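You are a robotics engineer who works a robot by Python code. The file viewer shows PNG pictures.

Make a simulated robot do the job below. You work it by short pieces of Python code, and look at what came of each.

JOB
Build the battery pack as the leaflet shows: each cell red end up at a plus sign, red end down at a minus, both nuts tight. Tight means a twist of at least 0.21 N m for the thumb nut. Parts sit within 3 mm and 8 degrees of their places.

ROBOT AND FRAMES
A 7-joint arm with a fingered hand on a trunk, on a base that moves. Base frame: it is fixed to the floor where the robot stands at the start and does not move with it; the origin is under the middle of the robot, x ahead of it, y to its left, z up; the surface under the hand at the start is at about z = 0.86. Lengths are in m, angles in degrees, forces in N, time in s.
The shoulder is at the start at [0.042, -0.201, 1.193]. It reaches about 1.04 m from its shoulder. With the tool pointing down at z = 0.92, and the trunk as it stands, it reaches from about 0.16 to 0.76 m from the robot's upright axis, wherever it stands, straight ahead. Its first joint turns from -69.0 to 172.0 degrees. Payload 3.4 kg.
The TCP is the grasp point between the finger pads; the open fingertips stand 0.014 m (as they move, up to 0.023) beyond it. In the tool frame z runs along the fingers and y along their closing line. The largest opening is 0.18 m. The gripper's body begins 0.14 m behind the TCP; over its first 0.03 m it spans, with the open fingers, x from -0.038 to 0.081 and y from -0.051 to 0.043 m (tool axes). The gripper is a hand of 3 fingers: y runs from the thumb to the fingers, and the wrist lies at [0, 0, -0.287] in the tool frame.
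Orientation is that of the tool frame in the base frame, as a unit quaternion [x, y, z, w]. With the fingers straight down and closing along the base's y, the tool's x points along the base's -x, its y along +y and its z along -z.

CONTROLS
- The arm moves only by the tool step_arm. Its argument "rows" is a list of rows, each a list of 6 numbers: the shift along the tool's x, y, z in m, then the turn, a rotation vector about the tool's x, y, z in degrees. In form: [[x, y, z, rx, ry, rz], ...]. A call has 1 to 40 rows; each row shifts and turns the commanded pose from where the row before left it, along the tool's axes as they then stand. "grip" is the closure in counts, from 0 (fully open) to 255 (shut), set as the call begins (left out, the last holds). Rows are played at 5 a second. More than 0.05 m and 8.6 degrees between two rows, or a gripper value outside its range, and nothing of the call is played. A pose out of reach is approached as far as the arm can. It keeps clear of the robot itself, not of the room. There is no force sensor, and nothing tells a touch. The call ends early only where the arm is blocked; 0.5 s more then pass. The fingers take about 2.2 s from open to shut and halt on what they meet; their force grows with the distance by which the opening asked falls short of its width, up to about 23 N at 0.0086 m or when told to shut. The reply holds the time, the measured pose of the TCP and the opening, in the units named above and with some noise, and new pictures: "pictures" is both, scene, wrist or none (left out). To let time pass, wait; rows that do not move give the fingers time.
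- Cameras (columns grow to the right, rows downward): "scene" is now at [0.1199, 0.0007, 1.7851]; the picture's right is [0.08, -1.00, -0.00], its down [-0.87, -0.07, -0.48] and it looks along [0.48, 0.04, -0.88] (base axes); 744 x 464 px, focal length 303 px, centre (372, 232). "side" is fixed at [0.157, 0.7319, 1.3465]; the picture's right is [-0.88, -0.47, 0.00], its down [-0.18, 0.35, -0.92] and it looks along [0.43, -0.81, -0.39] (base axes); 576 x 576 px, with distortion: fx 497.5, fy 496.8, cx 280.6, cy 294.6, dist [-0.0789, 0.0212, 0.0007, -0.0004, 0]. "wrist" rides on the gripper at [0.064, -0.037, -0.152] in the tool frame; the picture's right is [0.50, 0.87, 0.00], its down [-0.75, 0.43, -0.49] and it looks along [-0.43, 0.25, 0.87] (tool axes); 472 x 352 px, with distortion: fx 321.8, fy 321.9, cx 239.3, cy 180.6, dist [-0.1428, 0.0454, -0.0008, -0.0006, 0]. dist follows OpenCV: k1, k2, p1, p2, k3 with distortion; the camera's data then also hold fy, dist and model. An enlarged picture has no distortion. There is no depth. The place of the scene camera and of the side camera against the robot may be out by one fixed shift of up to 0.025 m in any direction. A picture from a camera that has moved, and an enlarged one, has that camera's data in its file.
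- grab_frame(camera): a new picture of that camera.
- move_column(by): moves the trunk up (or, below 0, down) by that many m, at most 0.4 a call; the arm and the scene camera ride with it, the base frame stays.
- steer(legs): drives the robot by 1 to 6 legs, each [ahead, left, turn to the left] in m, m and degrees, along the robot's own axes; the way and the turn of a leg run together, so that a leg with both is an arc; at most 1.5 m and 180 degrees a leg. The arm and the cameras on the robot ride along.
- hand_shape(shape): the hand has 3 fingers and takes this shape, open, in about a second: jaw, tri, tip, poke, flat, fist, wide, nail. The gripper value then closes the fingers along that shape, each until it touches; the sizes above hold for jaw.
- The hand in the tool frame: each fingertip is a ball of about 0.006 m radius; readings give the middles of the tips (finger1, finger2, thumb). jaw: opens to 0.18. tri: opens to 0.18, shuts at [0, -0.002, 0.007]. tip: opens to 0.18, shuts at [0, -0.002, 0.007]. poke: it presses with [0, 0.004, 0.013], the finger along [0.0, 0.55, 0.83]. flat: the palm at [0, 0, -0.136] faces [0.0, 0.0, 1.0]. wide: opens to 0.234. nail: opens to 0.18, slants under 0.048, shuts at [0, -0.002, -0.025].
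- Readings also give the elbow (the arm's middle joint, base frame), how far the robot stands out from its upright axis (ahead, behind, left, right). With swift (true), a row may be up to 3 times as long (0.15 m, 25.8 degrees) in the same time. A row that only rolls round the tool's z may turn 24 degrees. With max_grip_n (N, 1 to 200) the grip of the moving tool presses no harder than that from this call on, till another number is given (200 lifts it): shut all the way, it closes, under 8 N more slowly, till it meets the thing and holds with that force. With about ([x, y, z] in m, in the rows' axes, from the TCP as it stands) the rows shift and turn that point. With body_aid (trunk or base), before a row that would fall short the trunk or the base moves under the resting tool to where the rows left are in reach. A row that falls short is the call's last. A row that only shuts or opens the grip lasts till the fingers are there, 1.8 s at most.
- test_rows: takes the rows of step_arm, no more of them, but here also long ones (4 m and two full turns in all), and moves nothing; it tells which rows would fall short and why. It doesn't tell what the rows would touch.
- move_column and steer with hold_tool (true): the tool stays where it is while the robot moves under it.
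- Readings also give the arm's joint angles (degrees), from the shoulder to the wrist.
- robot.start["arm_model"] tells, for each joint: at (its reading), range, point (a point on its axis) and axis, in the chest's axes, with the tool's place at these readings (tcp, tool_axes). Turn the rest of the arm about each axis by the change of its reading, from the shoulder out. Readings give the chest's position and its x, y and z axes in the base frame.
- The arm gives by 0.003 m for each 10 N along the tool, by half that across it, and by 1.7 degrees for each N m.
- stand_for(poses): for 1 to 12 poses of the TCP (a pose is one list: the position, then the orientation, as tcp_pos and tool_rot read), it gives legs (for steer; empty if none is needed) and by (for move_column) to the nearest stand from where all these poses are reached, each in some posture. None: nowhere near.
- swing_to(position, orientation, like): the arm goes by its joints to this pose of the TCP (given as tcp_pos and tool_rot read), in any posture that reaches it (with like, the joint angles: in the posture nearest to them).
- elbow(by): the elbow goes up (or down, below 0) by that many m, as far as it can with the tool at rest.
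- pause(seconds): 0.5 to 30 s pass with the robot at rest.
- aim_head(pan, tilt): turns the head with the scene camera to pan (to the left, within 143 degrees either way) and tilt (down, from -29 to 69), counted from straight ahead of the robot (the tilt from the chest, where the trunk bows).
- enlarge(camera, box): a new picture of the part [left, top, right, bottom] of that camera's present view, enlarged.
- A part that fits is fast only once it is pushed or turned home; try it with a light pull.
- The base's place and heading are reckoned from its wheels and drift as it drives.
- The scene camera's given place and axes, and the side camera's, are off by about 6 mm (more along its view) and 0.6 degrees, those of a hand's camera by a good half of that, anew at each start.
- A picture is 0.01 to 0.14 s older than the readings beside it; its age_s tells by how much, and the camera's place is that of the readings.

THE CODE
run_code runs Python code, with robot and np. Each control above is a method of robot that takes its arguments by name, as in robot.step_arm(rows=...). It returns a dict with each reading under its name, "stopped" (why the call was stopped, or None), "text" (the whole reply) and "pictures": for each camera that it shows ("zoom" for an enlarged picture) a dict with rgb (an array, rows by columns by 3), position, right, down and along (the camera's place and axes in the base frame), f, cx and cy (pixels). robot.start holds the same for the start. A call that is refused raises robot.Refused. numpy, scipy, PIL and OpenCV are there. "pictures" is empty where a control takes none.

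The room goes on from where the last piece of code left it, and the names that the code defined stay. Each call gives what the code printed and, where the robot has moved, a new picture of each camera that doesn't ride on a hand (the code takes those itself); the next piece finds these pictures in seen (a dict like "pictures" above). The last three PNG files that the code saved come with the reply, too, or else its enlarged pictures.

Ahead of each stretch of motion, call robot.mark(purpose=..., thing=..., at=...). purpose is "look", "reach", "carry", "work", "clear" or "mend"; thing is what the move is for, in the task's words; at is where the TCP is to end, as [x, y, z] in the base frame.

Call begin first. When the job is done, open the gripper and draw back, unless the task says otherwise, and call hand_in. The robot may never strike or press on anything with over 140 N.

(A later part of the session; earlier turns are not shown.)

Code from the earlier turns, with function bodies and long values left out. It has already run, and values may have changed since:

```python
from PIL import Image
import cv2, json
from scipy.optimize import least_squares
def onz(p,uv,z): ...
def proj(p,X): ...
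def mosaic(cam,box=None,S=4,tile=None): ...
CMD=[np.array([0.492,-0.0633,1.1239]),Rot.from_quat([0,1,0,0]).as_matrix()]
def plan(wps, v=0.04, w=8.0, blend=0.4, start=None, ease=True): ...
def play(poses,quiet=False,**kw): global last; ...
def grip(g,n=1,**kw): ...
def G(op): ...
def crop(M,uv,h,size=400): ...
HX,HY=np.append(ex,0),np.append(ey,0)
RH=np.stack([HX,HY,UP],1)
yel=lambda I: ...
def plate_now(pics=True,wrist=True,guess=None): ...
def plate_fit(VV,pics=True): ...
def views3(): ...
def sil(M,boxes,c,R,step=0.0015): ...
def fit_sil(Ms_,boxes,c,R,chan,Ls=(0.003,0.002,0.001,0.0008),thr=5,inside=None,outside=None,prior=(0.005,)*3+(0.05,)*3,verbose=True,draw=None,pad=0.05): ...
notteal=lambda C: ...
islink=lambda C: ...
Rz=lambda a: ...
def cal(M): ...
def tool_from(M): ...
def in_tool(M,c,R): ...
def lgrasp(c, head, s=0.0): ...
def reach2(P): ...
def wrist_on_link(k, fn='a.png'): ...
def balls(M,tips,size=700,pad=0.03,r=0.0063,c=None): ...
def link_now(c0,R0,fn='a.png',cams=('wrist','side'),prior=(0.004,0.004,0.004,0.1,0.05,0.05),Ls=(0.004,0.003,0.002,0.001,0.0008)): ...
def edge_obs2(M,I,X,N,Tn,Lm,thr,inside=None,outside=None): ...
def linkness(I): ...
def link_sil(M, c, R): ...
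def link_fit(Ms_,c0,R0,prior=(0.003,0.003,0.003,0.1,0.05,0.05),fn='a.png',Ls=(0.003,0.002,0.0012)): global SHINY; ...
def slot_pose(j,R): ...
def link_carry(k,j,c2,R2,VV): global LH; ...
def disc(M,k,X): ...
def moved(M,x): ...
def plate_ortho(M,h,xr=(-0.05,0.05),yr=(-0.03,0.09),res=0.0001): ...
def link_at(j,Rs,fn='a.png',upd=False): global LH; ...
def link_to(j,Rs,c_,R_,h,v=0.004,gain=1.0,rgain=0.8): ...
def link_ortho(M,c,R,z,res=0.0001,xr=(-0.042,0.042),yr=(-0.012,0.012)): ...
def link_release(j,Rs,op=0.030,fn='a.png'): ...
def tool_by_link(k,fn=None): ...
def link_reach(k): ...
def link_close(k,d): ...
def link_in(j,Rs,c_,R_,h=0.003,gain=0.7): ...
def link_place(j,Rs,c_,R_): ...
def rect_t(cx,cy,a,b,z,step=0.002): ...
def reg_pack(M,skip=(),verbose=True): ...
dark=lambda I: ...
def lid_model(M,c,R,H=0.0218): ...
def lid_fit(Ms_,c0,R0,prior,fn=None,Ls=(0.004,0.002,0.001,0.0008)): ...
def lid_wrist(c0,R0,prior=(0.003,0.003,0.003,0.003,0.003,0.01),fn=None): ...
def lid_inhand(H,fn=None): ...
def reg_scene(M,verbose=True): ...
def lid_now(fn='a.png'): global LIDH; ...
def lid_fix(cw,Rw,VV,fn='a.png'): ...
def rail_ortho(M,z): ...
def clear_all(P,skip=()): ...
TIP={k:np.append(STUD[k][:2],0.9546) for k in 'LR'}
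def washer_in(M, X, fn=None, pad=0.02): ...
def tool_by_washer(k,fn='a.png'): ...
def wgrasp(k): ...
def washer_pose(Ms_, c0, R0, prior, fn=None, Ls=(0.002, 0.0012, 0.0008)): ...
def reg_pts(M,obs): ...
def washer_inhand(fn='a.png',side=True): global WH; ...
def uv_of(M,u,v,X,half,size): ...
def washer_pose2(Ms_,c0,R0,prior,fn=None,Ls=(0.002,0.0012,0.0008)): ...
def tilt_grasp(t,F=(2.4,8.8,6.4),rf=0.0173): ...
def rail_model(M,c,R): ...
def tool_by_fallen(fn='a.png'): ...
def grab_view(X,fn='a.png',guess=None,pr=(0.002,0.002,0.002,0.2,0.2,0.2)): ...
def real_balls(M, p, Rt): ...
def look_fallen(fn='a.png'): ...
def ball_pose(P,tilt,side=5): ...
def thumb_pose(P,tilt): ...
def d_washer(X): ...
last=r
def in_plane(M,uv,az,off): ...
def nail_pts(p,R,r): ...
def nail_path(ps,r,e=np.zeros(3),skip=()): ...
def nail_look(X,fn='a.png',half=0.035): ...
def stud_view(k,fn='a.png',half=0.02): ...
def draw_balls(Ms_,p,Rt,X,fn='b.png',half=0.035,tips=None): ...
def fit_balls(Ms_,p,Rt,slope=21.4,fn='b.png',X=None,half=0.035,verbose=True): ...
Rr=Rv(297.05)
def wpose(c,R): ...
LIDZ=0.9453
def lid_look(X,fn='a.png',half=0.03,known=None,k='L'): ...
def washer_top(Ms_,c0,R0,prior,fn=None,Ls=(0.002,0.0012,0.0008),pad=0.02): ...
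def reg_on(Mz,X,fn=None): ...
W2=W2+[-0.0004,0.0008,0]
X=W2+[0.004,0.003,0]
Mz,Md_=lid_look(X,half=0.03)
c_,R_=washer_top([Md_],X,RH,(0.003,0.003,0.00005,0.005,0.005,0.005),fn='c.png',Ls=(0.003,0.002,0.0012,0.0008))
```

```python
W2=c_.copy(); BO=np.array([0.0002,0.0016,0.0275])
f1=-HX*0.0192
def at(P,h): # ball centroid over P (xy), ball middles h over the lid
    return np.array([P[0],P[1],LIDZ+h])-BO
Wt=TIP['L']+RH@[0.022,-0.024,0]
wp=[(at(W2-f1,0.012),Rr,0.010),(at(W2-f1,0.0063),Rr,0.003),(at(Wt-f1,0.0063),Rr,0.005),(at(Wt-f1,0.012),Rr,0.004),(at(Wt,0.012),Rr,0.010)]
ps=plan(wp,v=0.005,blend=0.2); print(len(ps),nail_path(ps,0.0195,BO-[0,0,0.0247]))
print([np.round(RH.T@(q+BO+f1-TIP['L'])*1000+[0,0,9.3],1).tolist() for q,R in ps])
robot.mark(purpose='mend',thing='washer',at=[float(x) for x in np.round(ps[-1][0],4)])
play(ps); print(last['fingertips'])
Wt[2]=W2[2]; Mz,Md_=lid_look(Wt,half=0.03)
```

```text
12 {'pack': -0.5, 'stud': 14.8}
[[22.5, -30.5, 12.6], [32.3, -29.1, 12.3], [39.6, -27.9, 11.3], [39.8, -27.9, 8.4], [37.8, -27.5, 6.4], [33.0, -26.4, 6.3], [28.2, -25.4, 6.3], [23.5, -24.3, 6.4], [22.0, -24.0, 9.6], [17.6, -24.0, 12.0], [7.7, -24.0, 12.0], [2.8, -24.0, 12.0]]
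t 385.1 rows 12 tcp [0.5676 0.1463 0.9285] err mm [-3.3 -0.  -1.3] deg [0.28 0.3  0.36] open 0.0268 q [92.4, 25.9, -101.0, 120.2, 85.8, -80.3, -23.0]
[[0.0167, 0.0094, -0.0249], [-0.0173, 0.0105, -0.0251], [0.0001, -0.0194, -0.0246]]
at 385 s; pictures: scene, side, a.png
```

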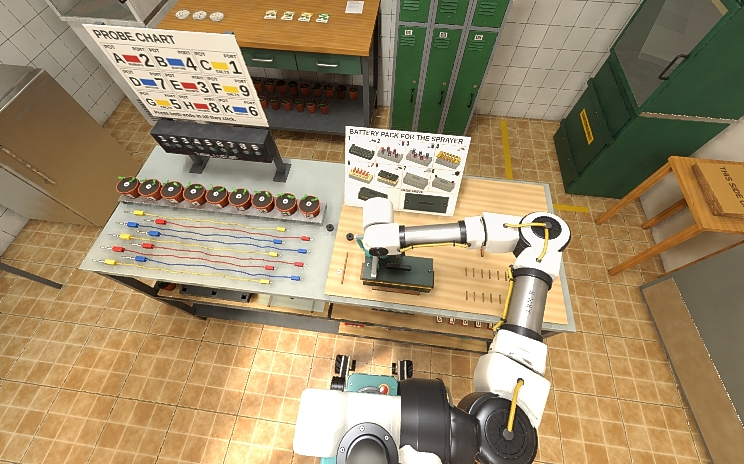

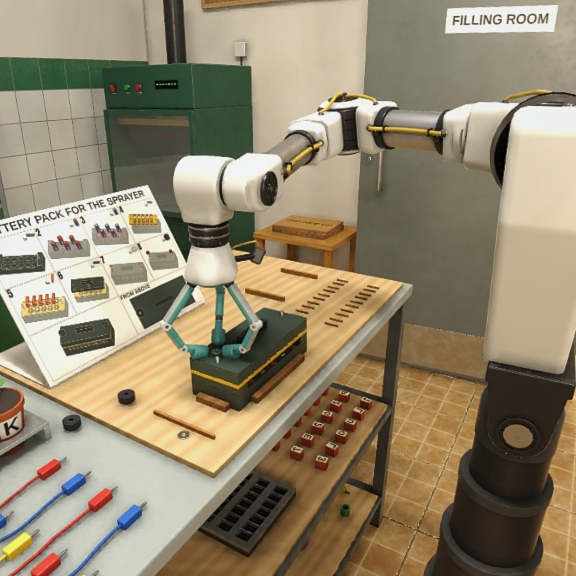

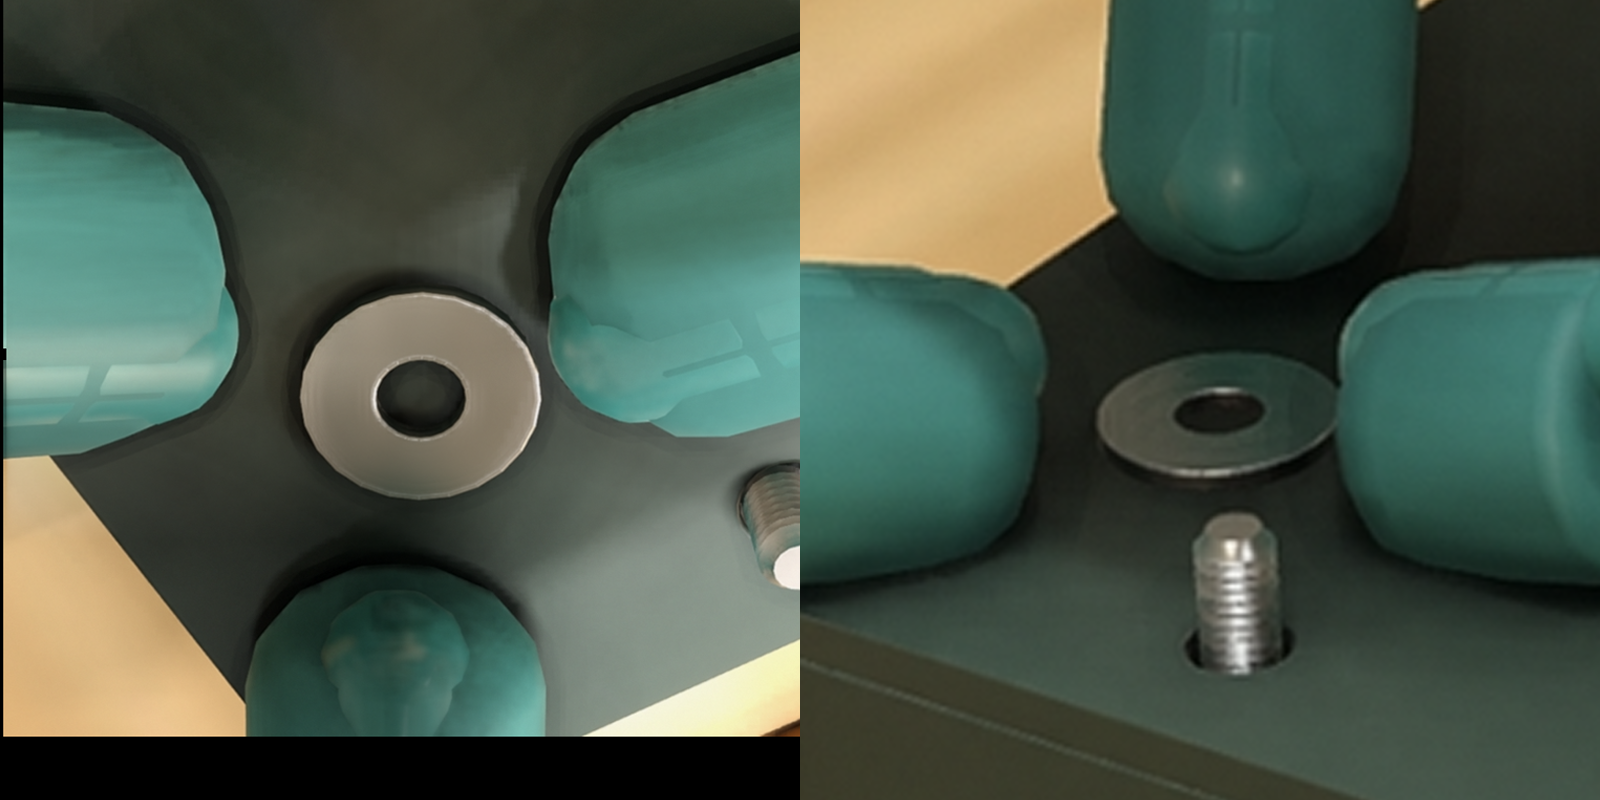

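```python
c_,R_=washer_top([Md_],Wt+[-0.0015,0.001,0],RH,(0.003,0.003,0.00005,0.005,0.005,0.005),Ls=(0.003,0.002,0.0012,0.0008)); W2=c_.copy(); print(c_,np.round(RH.T@(c_-TIP['L'])*1000,1))
Mz=reg_on(Mz,W2); p,Rt=tool_from(Mz)
B=fit_balls([Mz,Md_],p,Rt,X=W2); print(np.round((B-W2)@RH*1000,1),np.round(RH.T@(B.mean(0)-W2)*1000,1),'ball-CMD',np.round((B.mean(0)-CMD[0])*1000,1))
Mz2=reg_on(cal(mosaic('wrist',[200,130,360,240],6)),W2)
ims=[]
for M in (Mz2,Md_):
    X=TIP['L']; im,A,s_=crop(M,proj(M,X)[0],0.012*M['f']/np.linalg.norm(X-M['position']),600); th=np.linspace(0,2*np.pi,24,endpoint=False)
    for rr,dz in ((0.0021,0),(0.003,-0.0093)):
        for q in proj(M,X+np.stack([rr*np.cos(th),rr*np.sin(th),0*th+dz],1)): u=A@np.append(q,1); cv2.circle(im,(int(round(u[0])),int(round(u[1]))),1,(255,0,0),-1)
    ims.append(im)
Image.fromarray(np.hstack(ims)).save('a.png')
```

```text
sil ['side'] [113] med 0.2 sd [0.09 0.11 0.05] [0.26 0.26 0.29]
[0.5687 0.1488 0.9469] [ 19.6 -23.2  -7.7]
   sil ['wrist'] [120] med 0.14 sd [0.05 0.06 0.05] [0.27 0.28 0.29]
   wrist shift [-1.   0.2 -0. ]
   balls n [[25, 4], [0, 20], [25, 0]] common shift [-0.8  0.1  1.3] each [[-1.1, -0.0, 1.5], [-1.0, 0.1, 1.0], [-0.4, 0.1, 1.5]]
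[[-18.3  -2.    9.2]
 [ 10.6  16.2   8.8]
 [ 11.2 -18.5   8.7]] [ 1.2 -1.4  8.9] ball-CMD [-1.1  1.  26. ]
   sil ['wrist'] [120] med 0.13 sd [0.05 0.06 0.05] [0.27 0.28 0.29]
   wrist shift [-1.1  0.2 -0. ]
at 385 s; pictures: b.png, a.png
```

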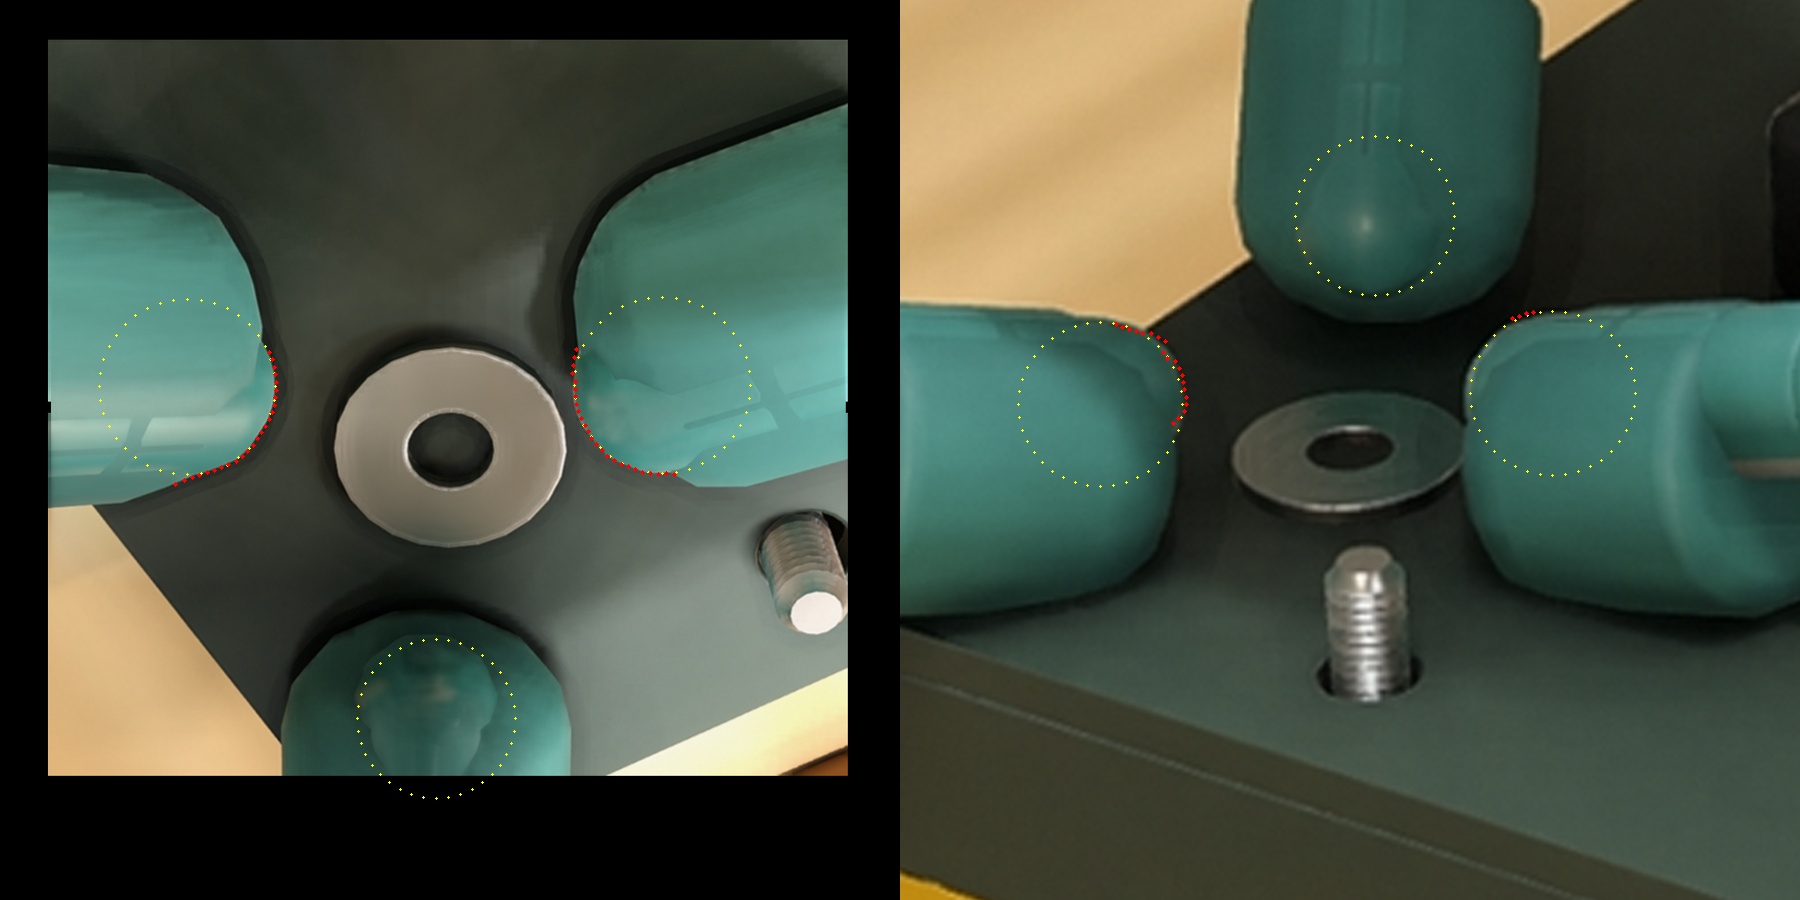

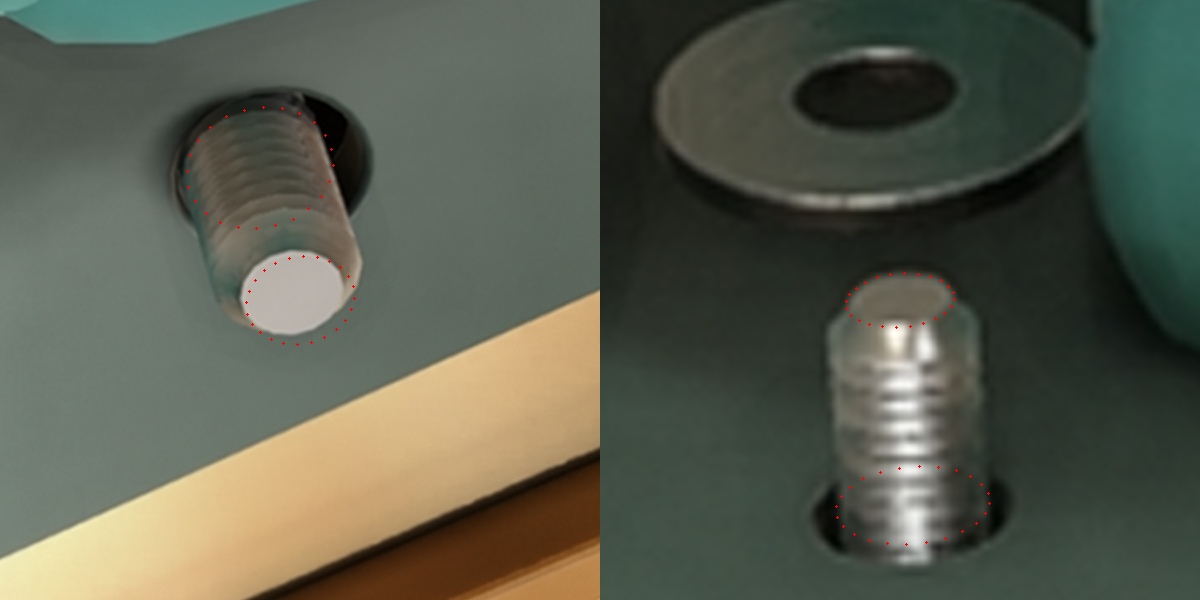

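```python
d=RH@np.array([-0.5,0.9,0])/1000; c0=CMD[0].copy(); dz=0.9226-c0[2]
robot.mark(purpose='reach',thing='washer',at=[float(x) for x in np.round(c0+d+[0,0,dz],4)])
play([(c0+d+[0,0,dz*0.35],Rr),(c0+d+[0,0,dz*0.72],Rr),(c0+d+[0,0,dz],Rr)]); print(last['fingertips'])
Mz,Md_=lid_look(W2,half=0.018); Mz=reg_on(Mz,W2); p,Rt=tool_from(Mz)
B=fit_balls([Mz,Md_],p,Rt,X=W2); print(np.round((B-W2)@RH*1000,1),np.round(RH.T@(B.mean(0)-W2)*1000,1),'ball-CMD',np.round((B.mean(0)-CMD[0])*1000,1))
PRE=(Mz,Md_)
```

```text
t 385.9 rows 3 tcp [0.5686 0.1469 0.9253] err mm [-1.8 -0.3  2.7] deg [ 0.25 -0.06  0.24] open 0.0271 q [92.0, 25.7, -101.2, 119.7, 85.3, -80.1, -23.1]
[[0.0167, 0.0094, -0.0249], [-0.0173, 0.0105, -0.0251], [-0.0002, -0.0189, -0.0254]]
   sil ['wrist'] [120] med 0.13 sd [0.05 0.06 0.05] [0.27 0.28 0.29]
   wrist shift [-0.9  0.3 -0. ]
   balls n [[25, 4], [0, 20], [25, 0]] common shift [-0.9  0.1  1.3] each [[-1.0, 0.1, 1.3], [-1.1, 0.0, 1.1], [-0.7, 0.1, 1.4]]
[[-16.8  -1.4   5.2]
 [ 11.9  16.7   5.2]
 [ 12.4 -17.3   5.6]] [ 2.5 -0.6  5.3] ball-CMD [ 0.7  0.8 29.6]
at 386 s; pictures: scene, side, a.png, b.png
```

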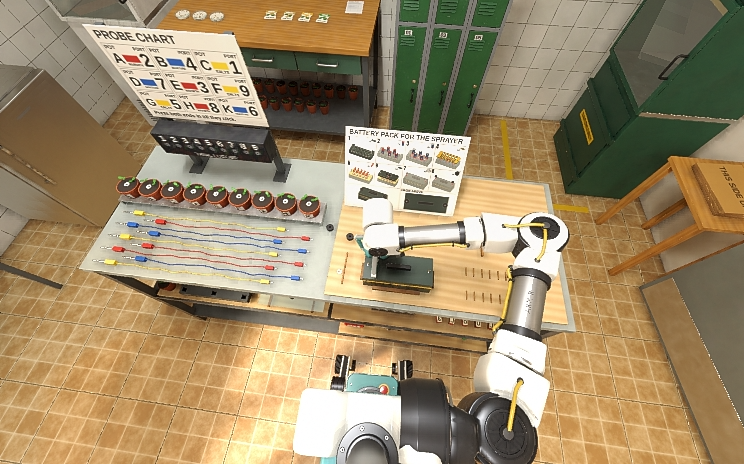

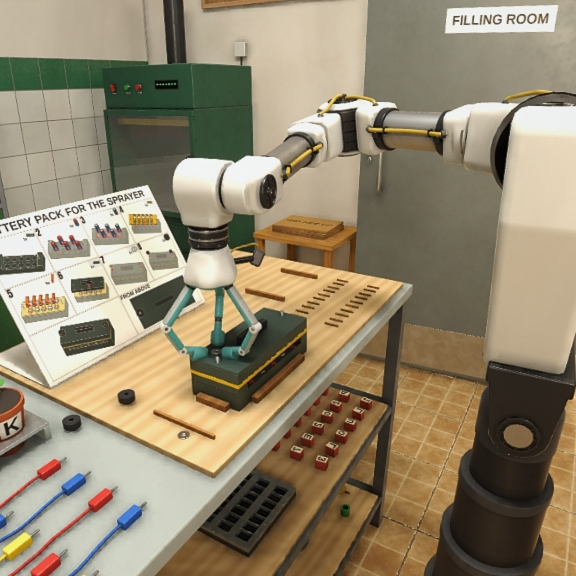

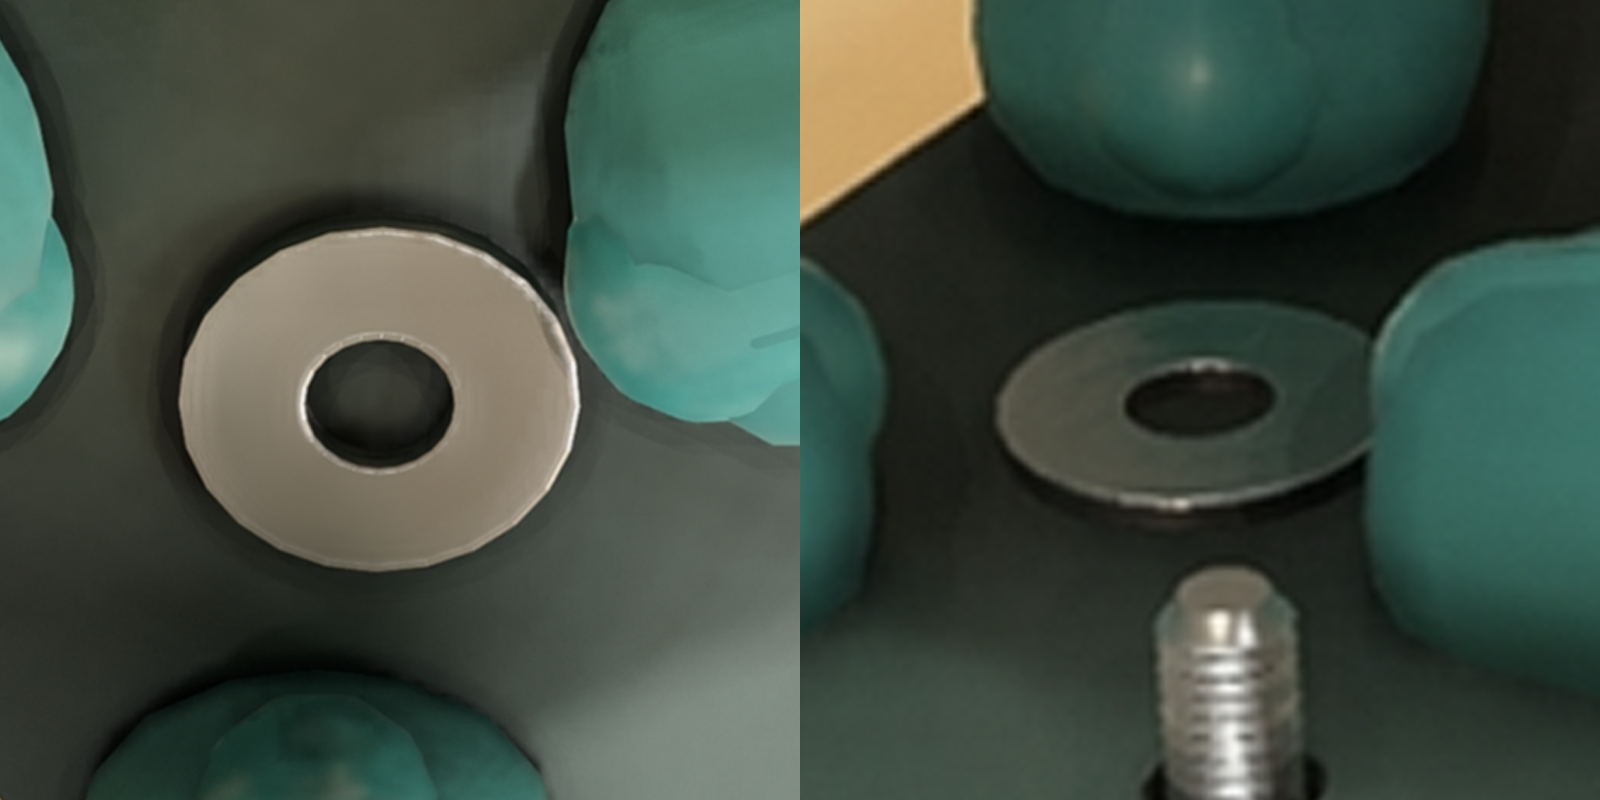

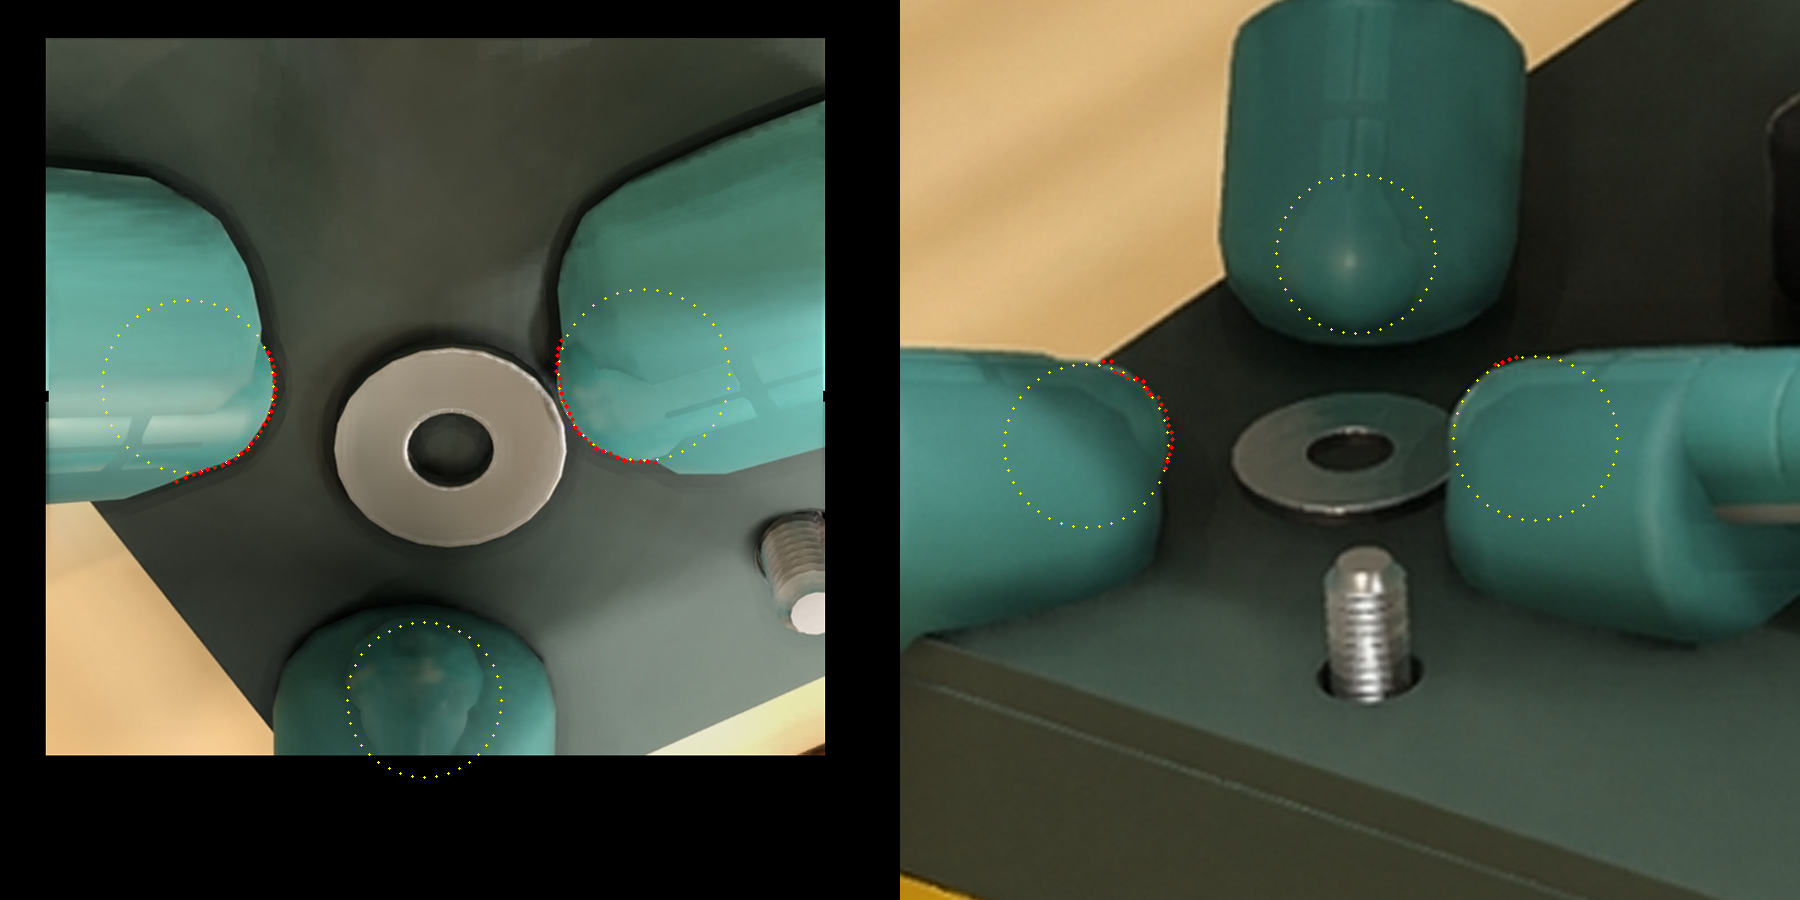

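```python
grip(G(0.0095),max_grip_n=5); print(last['fingertips'])
Mz,Md_=lid_look(W2,half=0.018); POST=(Mz,Md_)
```

```text
t 386.7 rows 1 tcp [0.5682 0.1464 0.9243] err mm [-2.2 -0.8  1.7] deg [0.22 0.05 0.36] open 0.0142 q [92.0, 25.7, -101.2, 119.7, 85.3, -80.1, -23.1]
[[0.0111, 0.0064, -0.026], [-0.0111, 0.006, -0.0254], [-0.0001, -0.0124, -0.0256]]
at 387 s; pictures: scene, side, a.png
```

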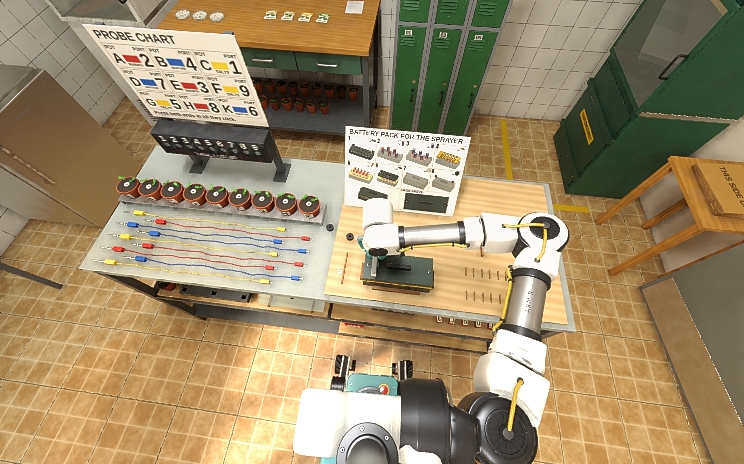

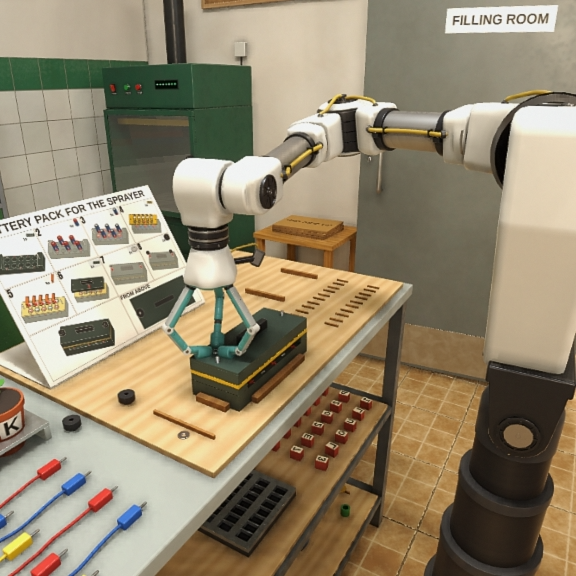

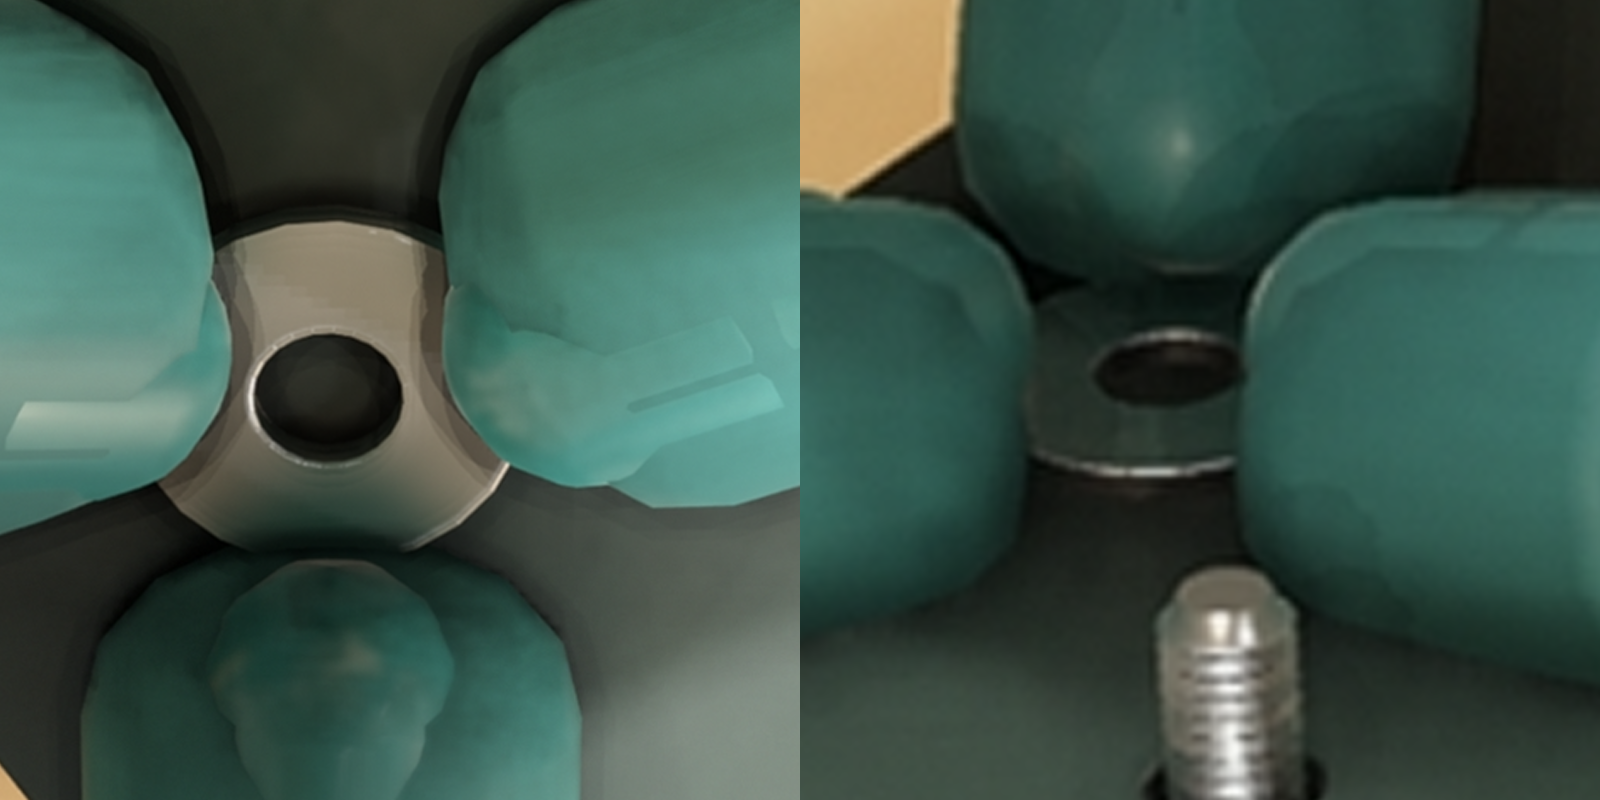

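```python
def reg_tip(M,k,fn=None):
    def model(M,c,R):
        th=np.linspace(0,2*np.pi,36,endpoint=False); e=np.stack([np.cos(th),np.sin(th),0*th],1); return 0.00203*e,e,np.stack([-np.sin(th),np.cos(th),0*th],1)
    c,R=fit_sil([M],model,TIP[k],RH,lambda I:I,Ls=(0.0015,0.001,0.0006),thr=3,prior=(0.003,0.003,0.00005,0.005,0.005,0.005),draw=fn,pad=0.008)
    return TIP[k]-c
Mz2=cal(mosaic('wrist',[200,130,360,240],6)); Mz2['position']=Mz2['position']+[-0.001,0.0002,0]
sh=reg_tip(Mz2,'L','b.png'); print(np.round(sh*1000,1)); Mz2['position']=Mz2['position']+sh
c_,R_=washer_top([Mz2,Md_],W2+[0.0022,-0.0005,0.0006],RH,(0.002,0.002,0.002,0.03,0.03,0.03),fn='c.png',Ls=(0.0012,0.0008)); print(np.round(RH.T@(c_-W2)*1000,1),np.round(R_[:,2],3))
```

```text
sil ['wrist'] [36] med 0.09 sd [0.09 0.1  0.05] [0.29 0.29 0.29]
[1.  0.4 0. ]
   sil ['wrist', 'side'] [84, 54] med 0.29 sd [0.07 0.06 0.08] [0.77 0.94 1.72]
[ 2.8 -1.1  0. ] [-0.003 -0.007  1.   ]
at 387 s; pictures: b.png, c.png
```

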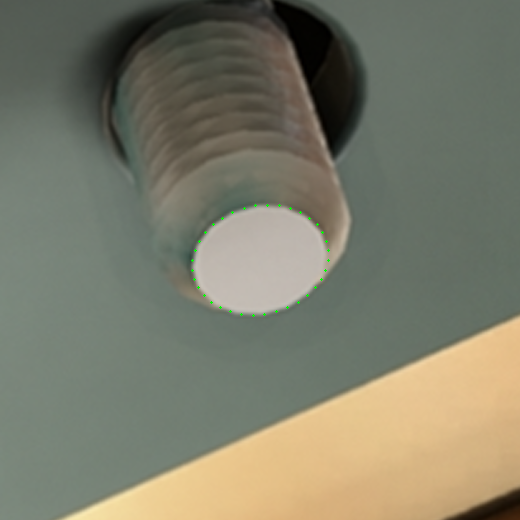

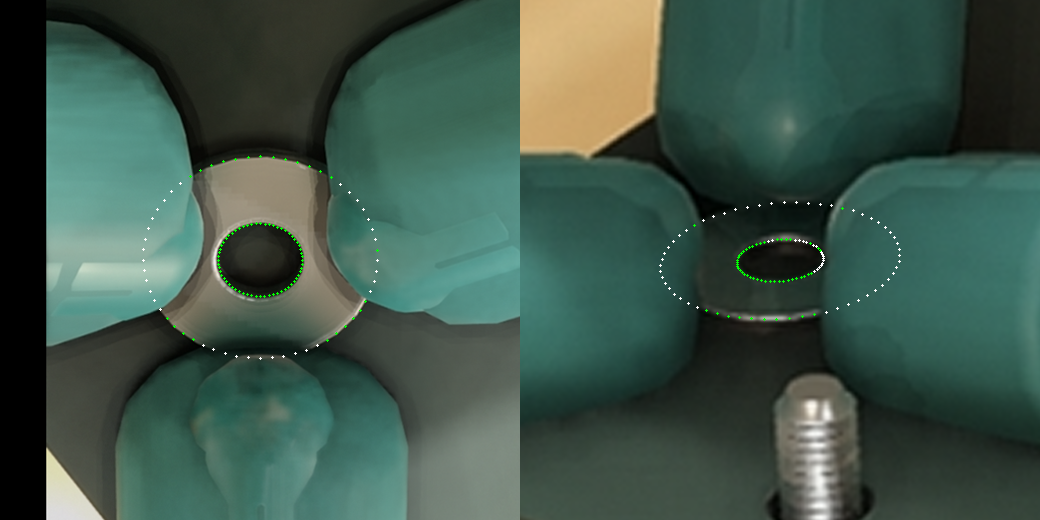

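```python
c0=CMD[0].copy(); d=TIP['L']-c_; d[2]=0; d+=RH@[0.0003,0.0002,0]
ps=[(c0+[0,0,0.006],Rr),(c0+d*0.05+[0,0,0.013],Rr),(c0+d*0.45+[0,0,0.0148],Rr),(c0+d*0.85+[0,0,0.0148],Rr),(c0+d+[0,0,0.0145],Rr)]
robot.mark(purpose='carry',thing='washer',at=[float(x) for x in np.round(c0+d+[0,0,0.002],4)])
play(ps); print(last['fingertips'])
Mz,Md_=lid_look(TIP['L'],half=0.018)
```

```text
t 388.2 rows 5 tcp [0.5466 0.1731 0.9374] err mm [-3.1  0.2  0.3] deg [0.22 0.05 0.36] open 0.0132 q [92.3, 22.3, -100.5, 121.0, 85.9, -80.8, -18.6]
[[0.0111, 0.0064, -0.026], [-0.0104, 0.0053, -0.0262], [-0.0001, -0.0124, -0.0256]]
at 388 s; pictures: scene, side, a.png
```

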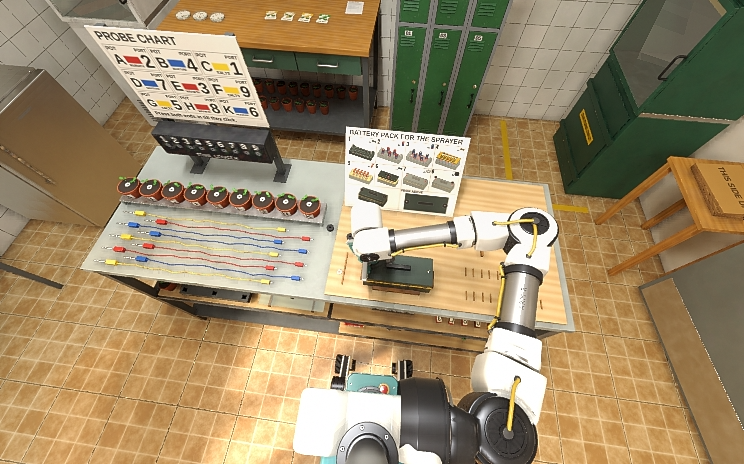

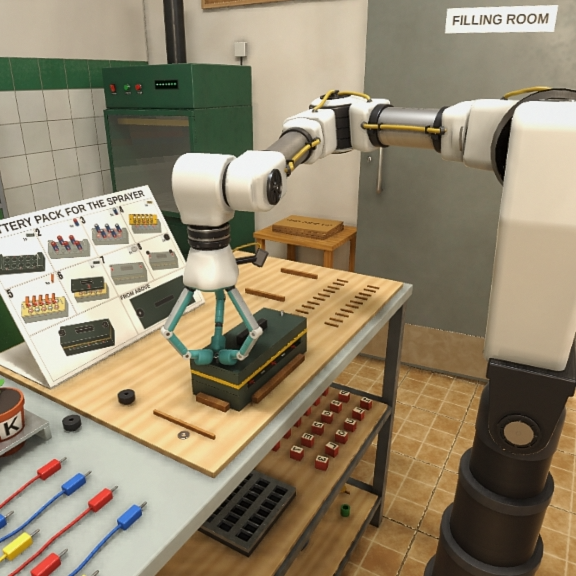

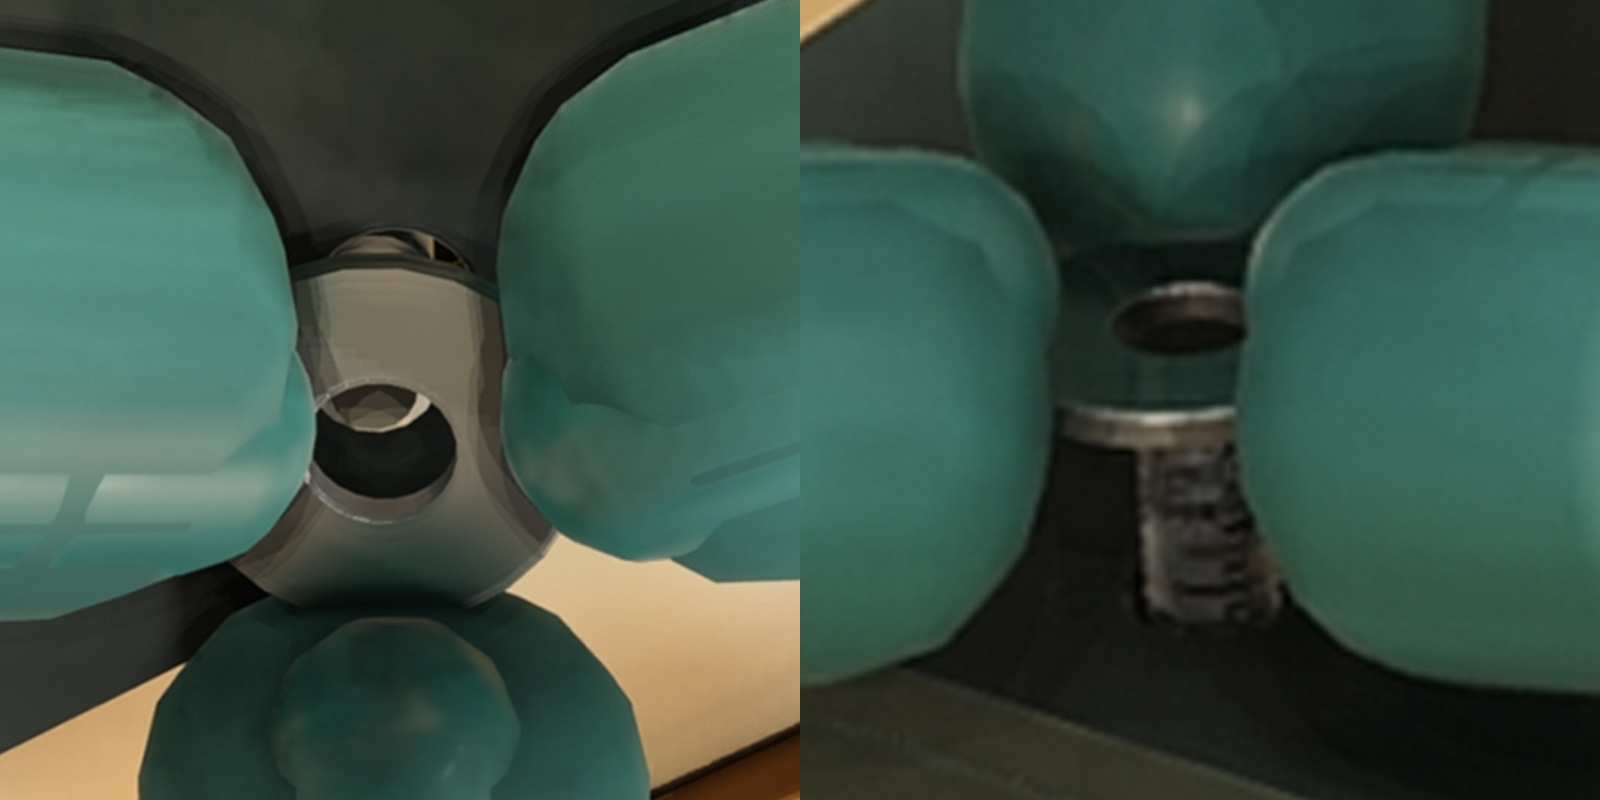

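```python
def uncrop(M,X,half,size,uv):
    im,A,s_=crop(M,proj(M,X)[0],half*M['f']/np.linalg.norm(X-M['position']),size); return np.linalg.solve(A[:,:2],np.array(uv,float)-A[:,2])
q=uncrop(Mz,TIP['L'],0.018,800,(373,392)); Y=onz(Mz,q,TIP['L'][2]); M2=dict(Mz); M2['position']=Mz['position']+(TIP['L']-Y); print(np.round((TIP['L']-Y)*1000,1))
c_,R_=washer_top([M2,Md_],TIP['L']+[0,0.0005,0.004],RH,(0.002,0.002,0.002,0.03,0.03,0.03),fn='c.png',Ls=(0.0015,0.001,0.0006)); print(np.round(RH.T@(c_-TIP['L'])*1000,2),np.round(R_[:,2],3))
uw=uncrop(Mz,TIP['L'],0.018,800,(381,450)); us=uncrop(Md_,TIP['L'],0.018,800,(388,320))
f=least_squares(lambda x:np.concatenate([(proj(M2,TIP['L']+x)[0]-uw)/M2['f']*0.15,(proj(Md_,TIP['L']+x)[0]-us)/Md_['f']*0.8]),np.zeros(3),x_scale=1e-3); print(np.round(RH.T@f.x*1000,2),np.round(f.fun*1000,2))
```

```text
[-0.8  1.   0. ]
   sil ['wrist', 'side'] [79, 45] med 0.34 sd [0.08 0.07 0.09] [0.88 1.12 1.72]
[-0.17  0.53  4.35] [ 0.029 -0.021  0.999]
[-0.09  0.57  4.36] [-0.01  0.02  0.02  0.01]
at 388 s; pictures: c.png
```

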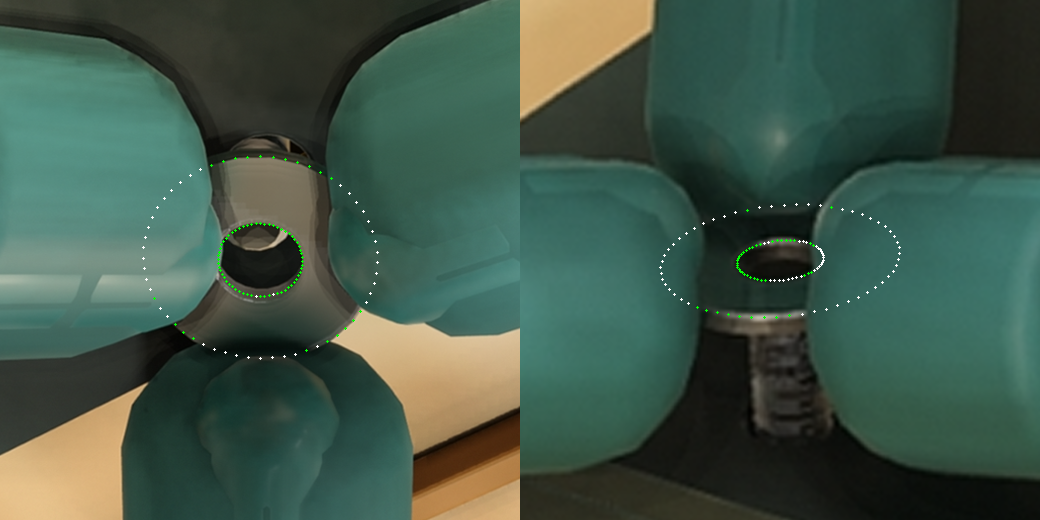

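```python
play([(CMD[0]+RH@[-0.0002,-0.0004,-0.0026],Rr)]); print(last['fingertips'])
Mz,Md_=lid_look(TIP['L'],half=0.018)
```

```text
t 388.7 rows 1 tcp [0.5459 0.1745 0.9357] err mm [-3.6  2.   1.2] deg [0.31 0.19 0.36] open 0.0132 q [92.1, 22.3, -100.6, 121.1, 85.7, -80.6, -18.4]
[[0.0111, 0.0064, -0.026], [-0.0104, 0.0053, -0.0262], [-0.0001, -0.0124, -0.0256]]
at 389 s; pictures: scene, side, a.png
```

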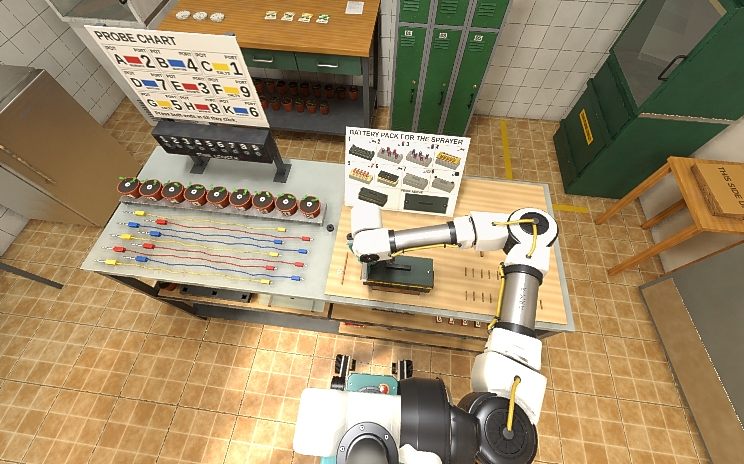

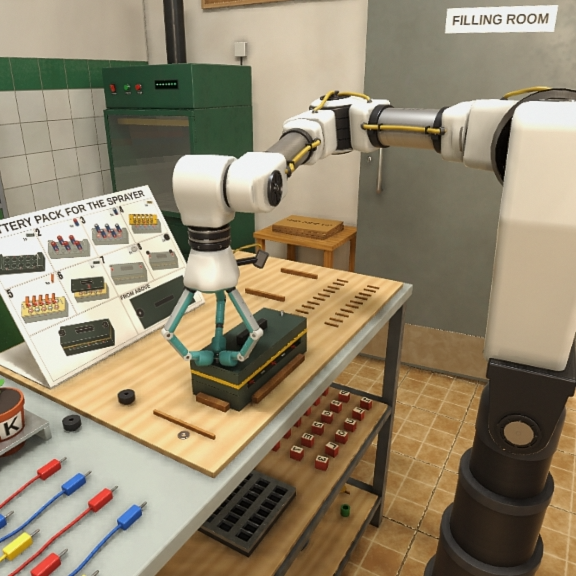

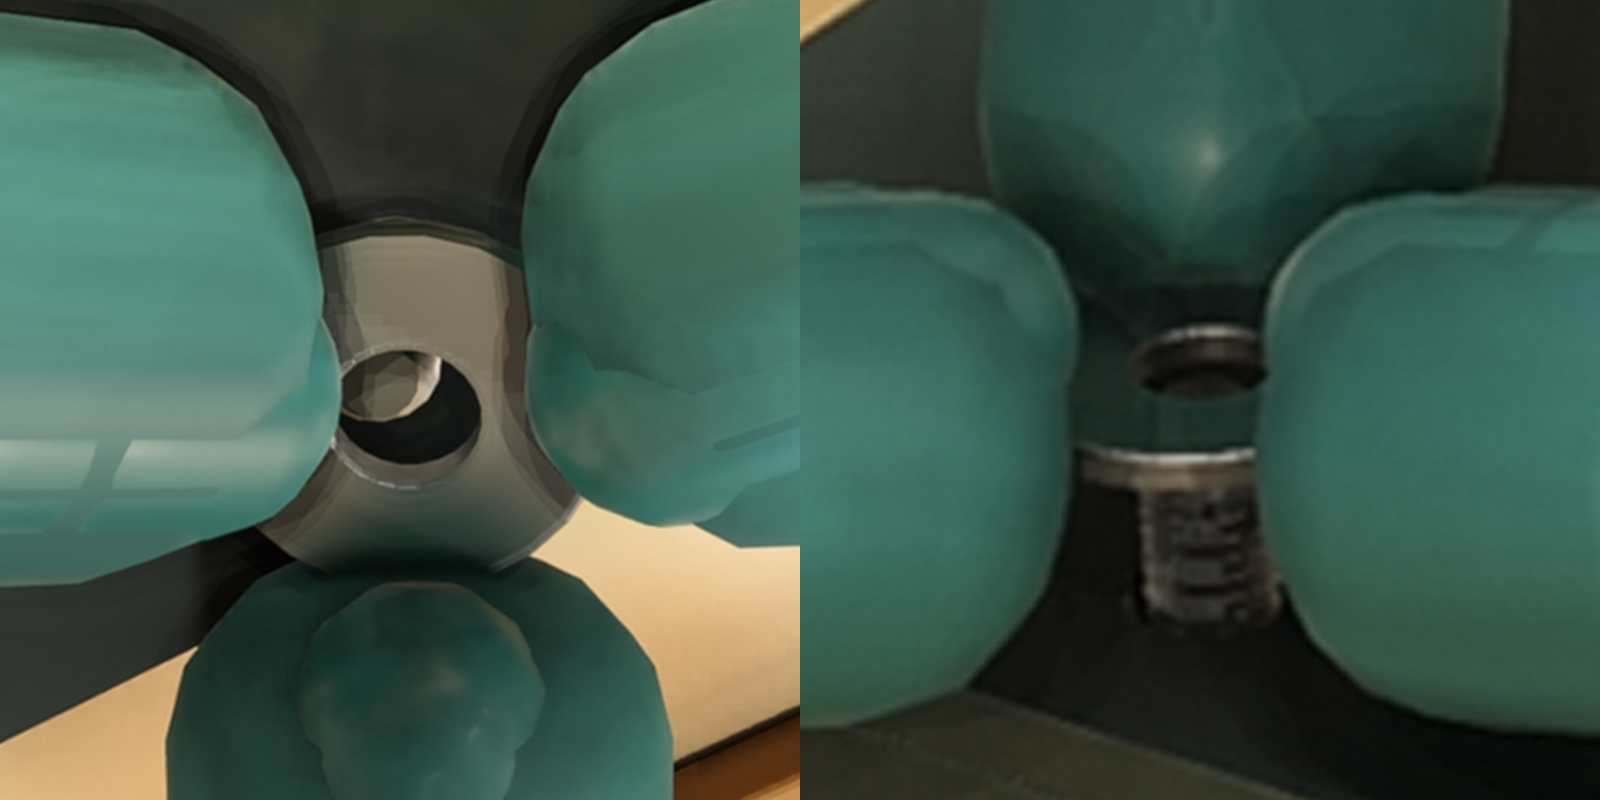

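```python
def offs(k,tipuv,holeuv,sideuv,half=0.018):
    X=TIP[k]; q=uncrop(Mz,X,half,800,tipuv); Y=onz(Mz,q,X[2]); M2=dict(Mz); M2['position']=Mz['position']+(X-Y)
    uw=uncrop(Mz,X,half,800,holeuv); us=uncrop(Md_,X,half,800,sideuv)
    f=least_squares(lambda x:np.concatenate([(proj(M2,X+x)[0]-uw)/M2['f']*0.15,(proj(Md_,X+x)[0]-us)/Md_['f']*0.8]),np.zeros(3),x_scale=1e-3); print('washer top - tip (board axes, mm)',np.round(RH.T@f.x*1000,2),'res',np.round(f.fun*1000,2)); return f.x
x=offs('L',(380,381),(406,416),(409,363))
```

```text
washer top - tip (board axes, mm) [-1.04  0.71  2.62] res [ 0.09 -0.14 -0.15 -0.07]
at 389 s; pictures: none, as the robot has not moved
```

```python
play([(CMD[0]+RH@[0.0007,-0.0006,-0.0010],Rr)]); print(last['fingertips'])
Mz,Md_=lid_look(TIP['L'],half=0.018)
```

```text
t 389.1 rows 1 tcp [0.5463 0.1738 0.9334] err mm [-3.8  1.9 -0.1] deg [0.31 0.19 0.36] open 0.0132 q [92.0, 22.5, -100.7, 121.2, 85.5, -80.6, -18.5]
[[0.0111, 0.0064, -0.026], [-0.0104, 0.0053, -0.0262], [-0.0001, -0.0124, -0.0256]]
at 389 s; pictures: scene, side, a.png
```

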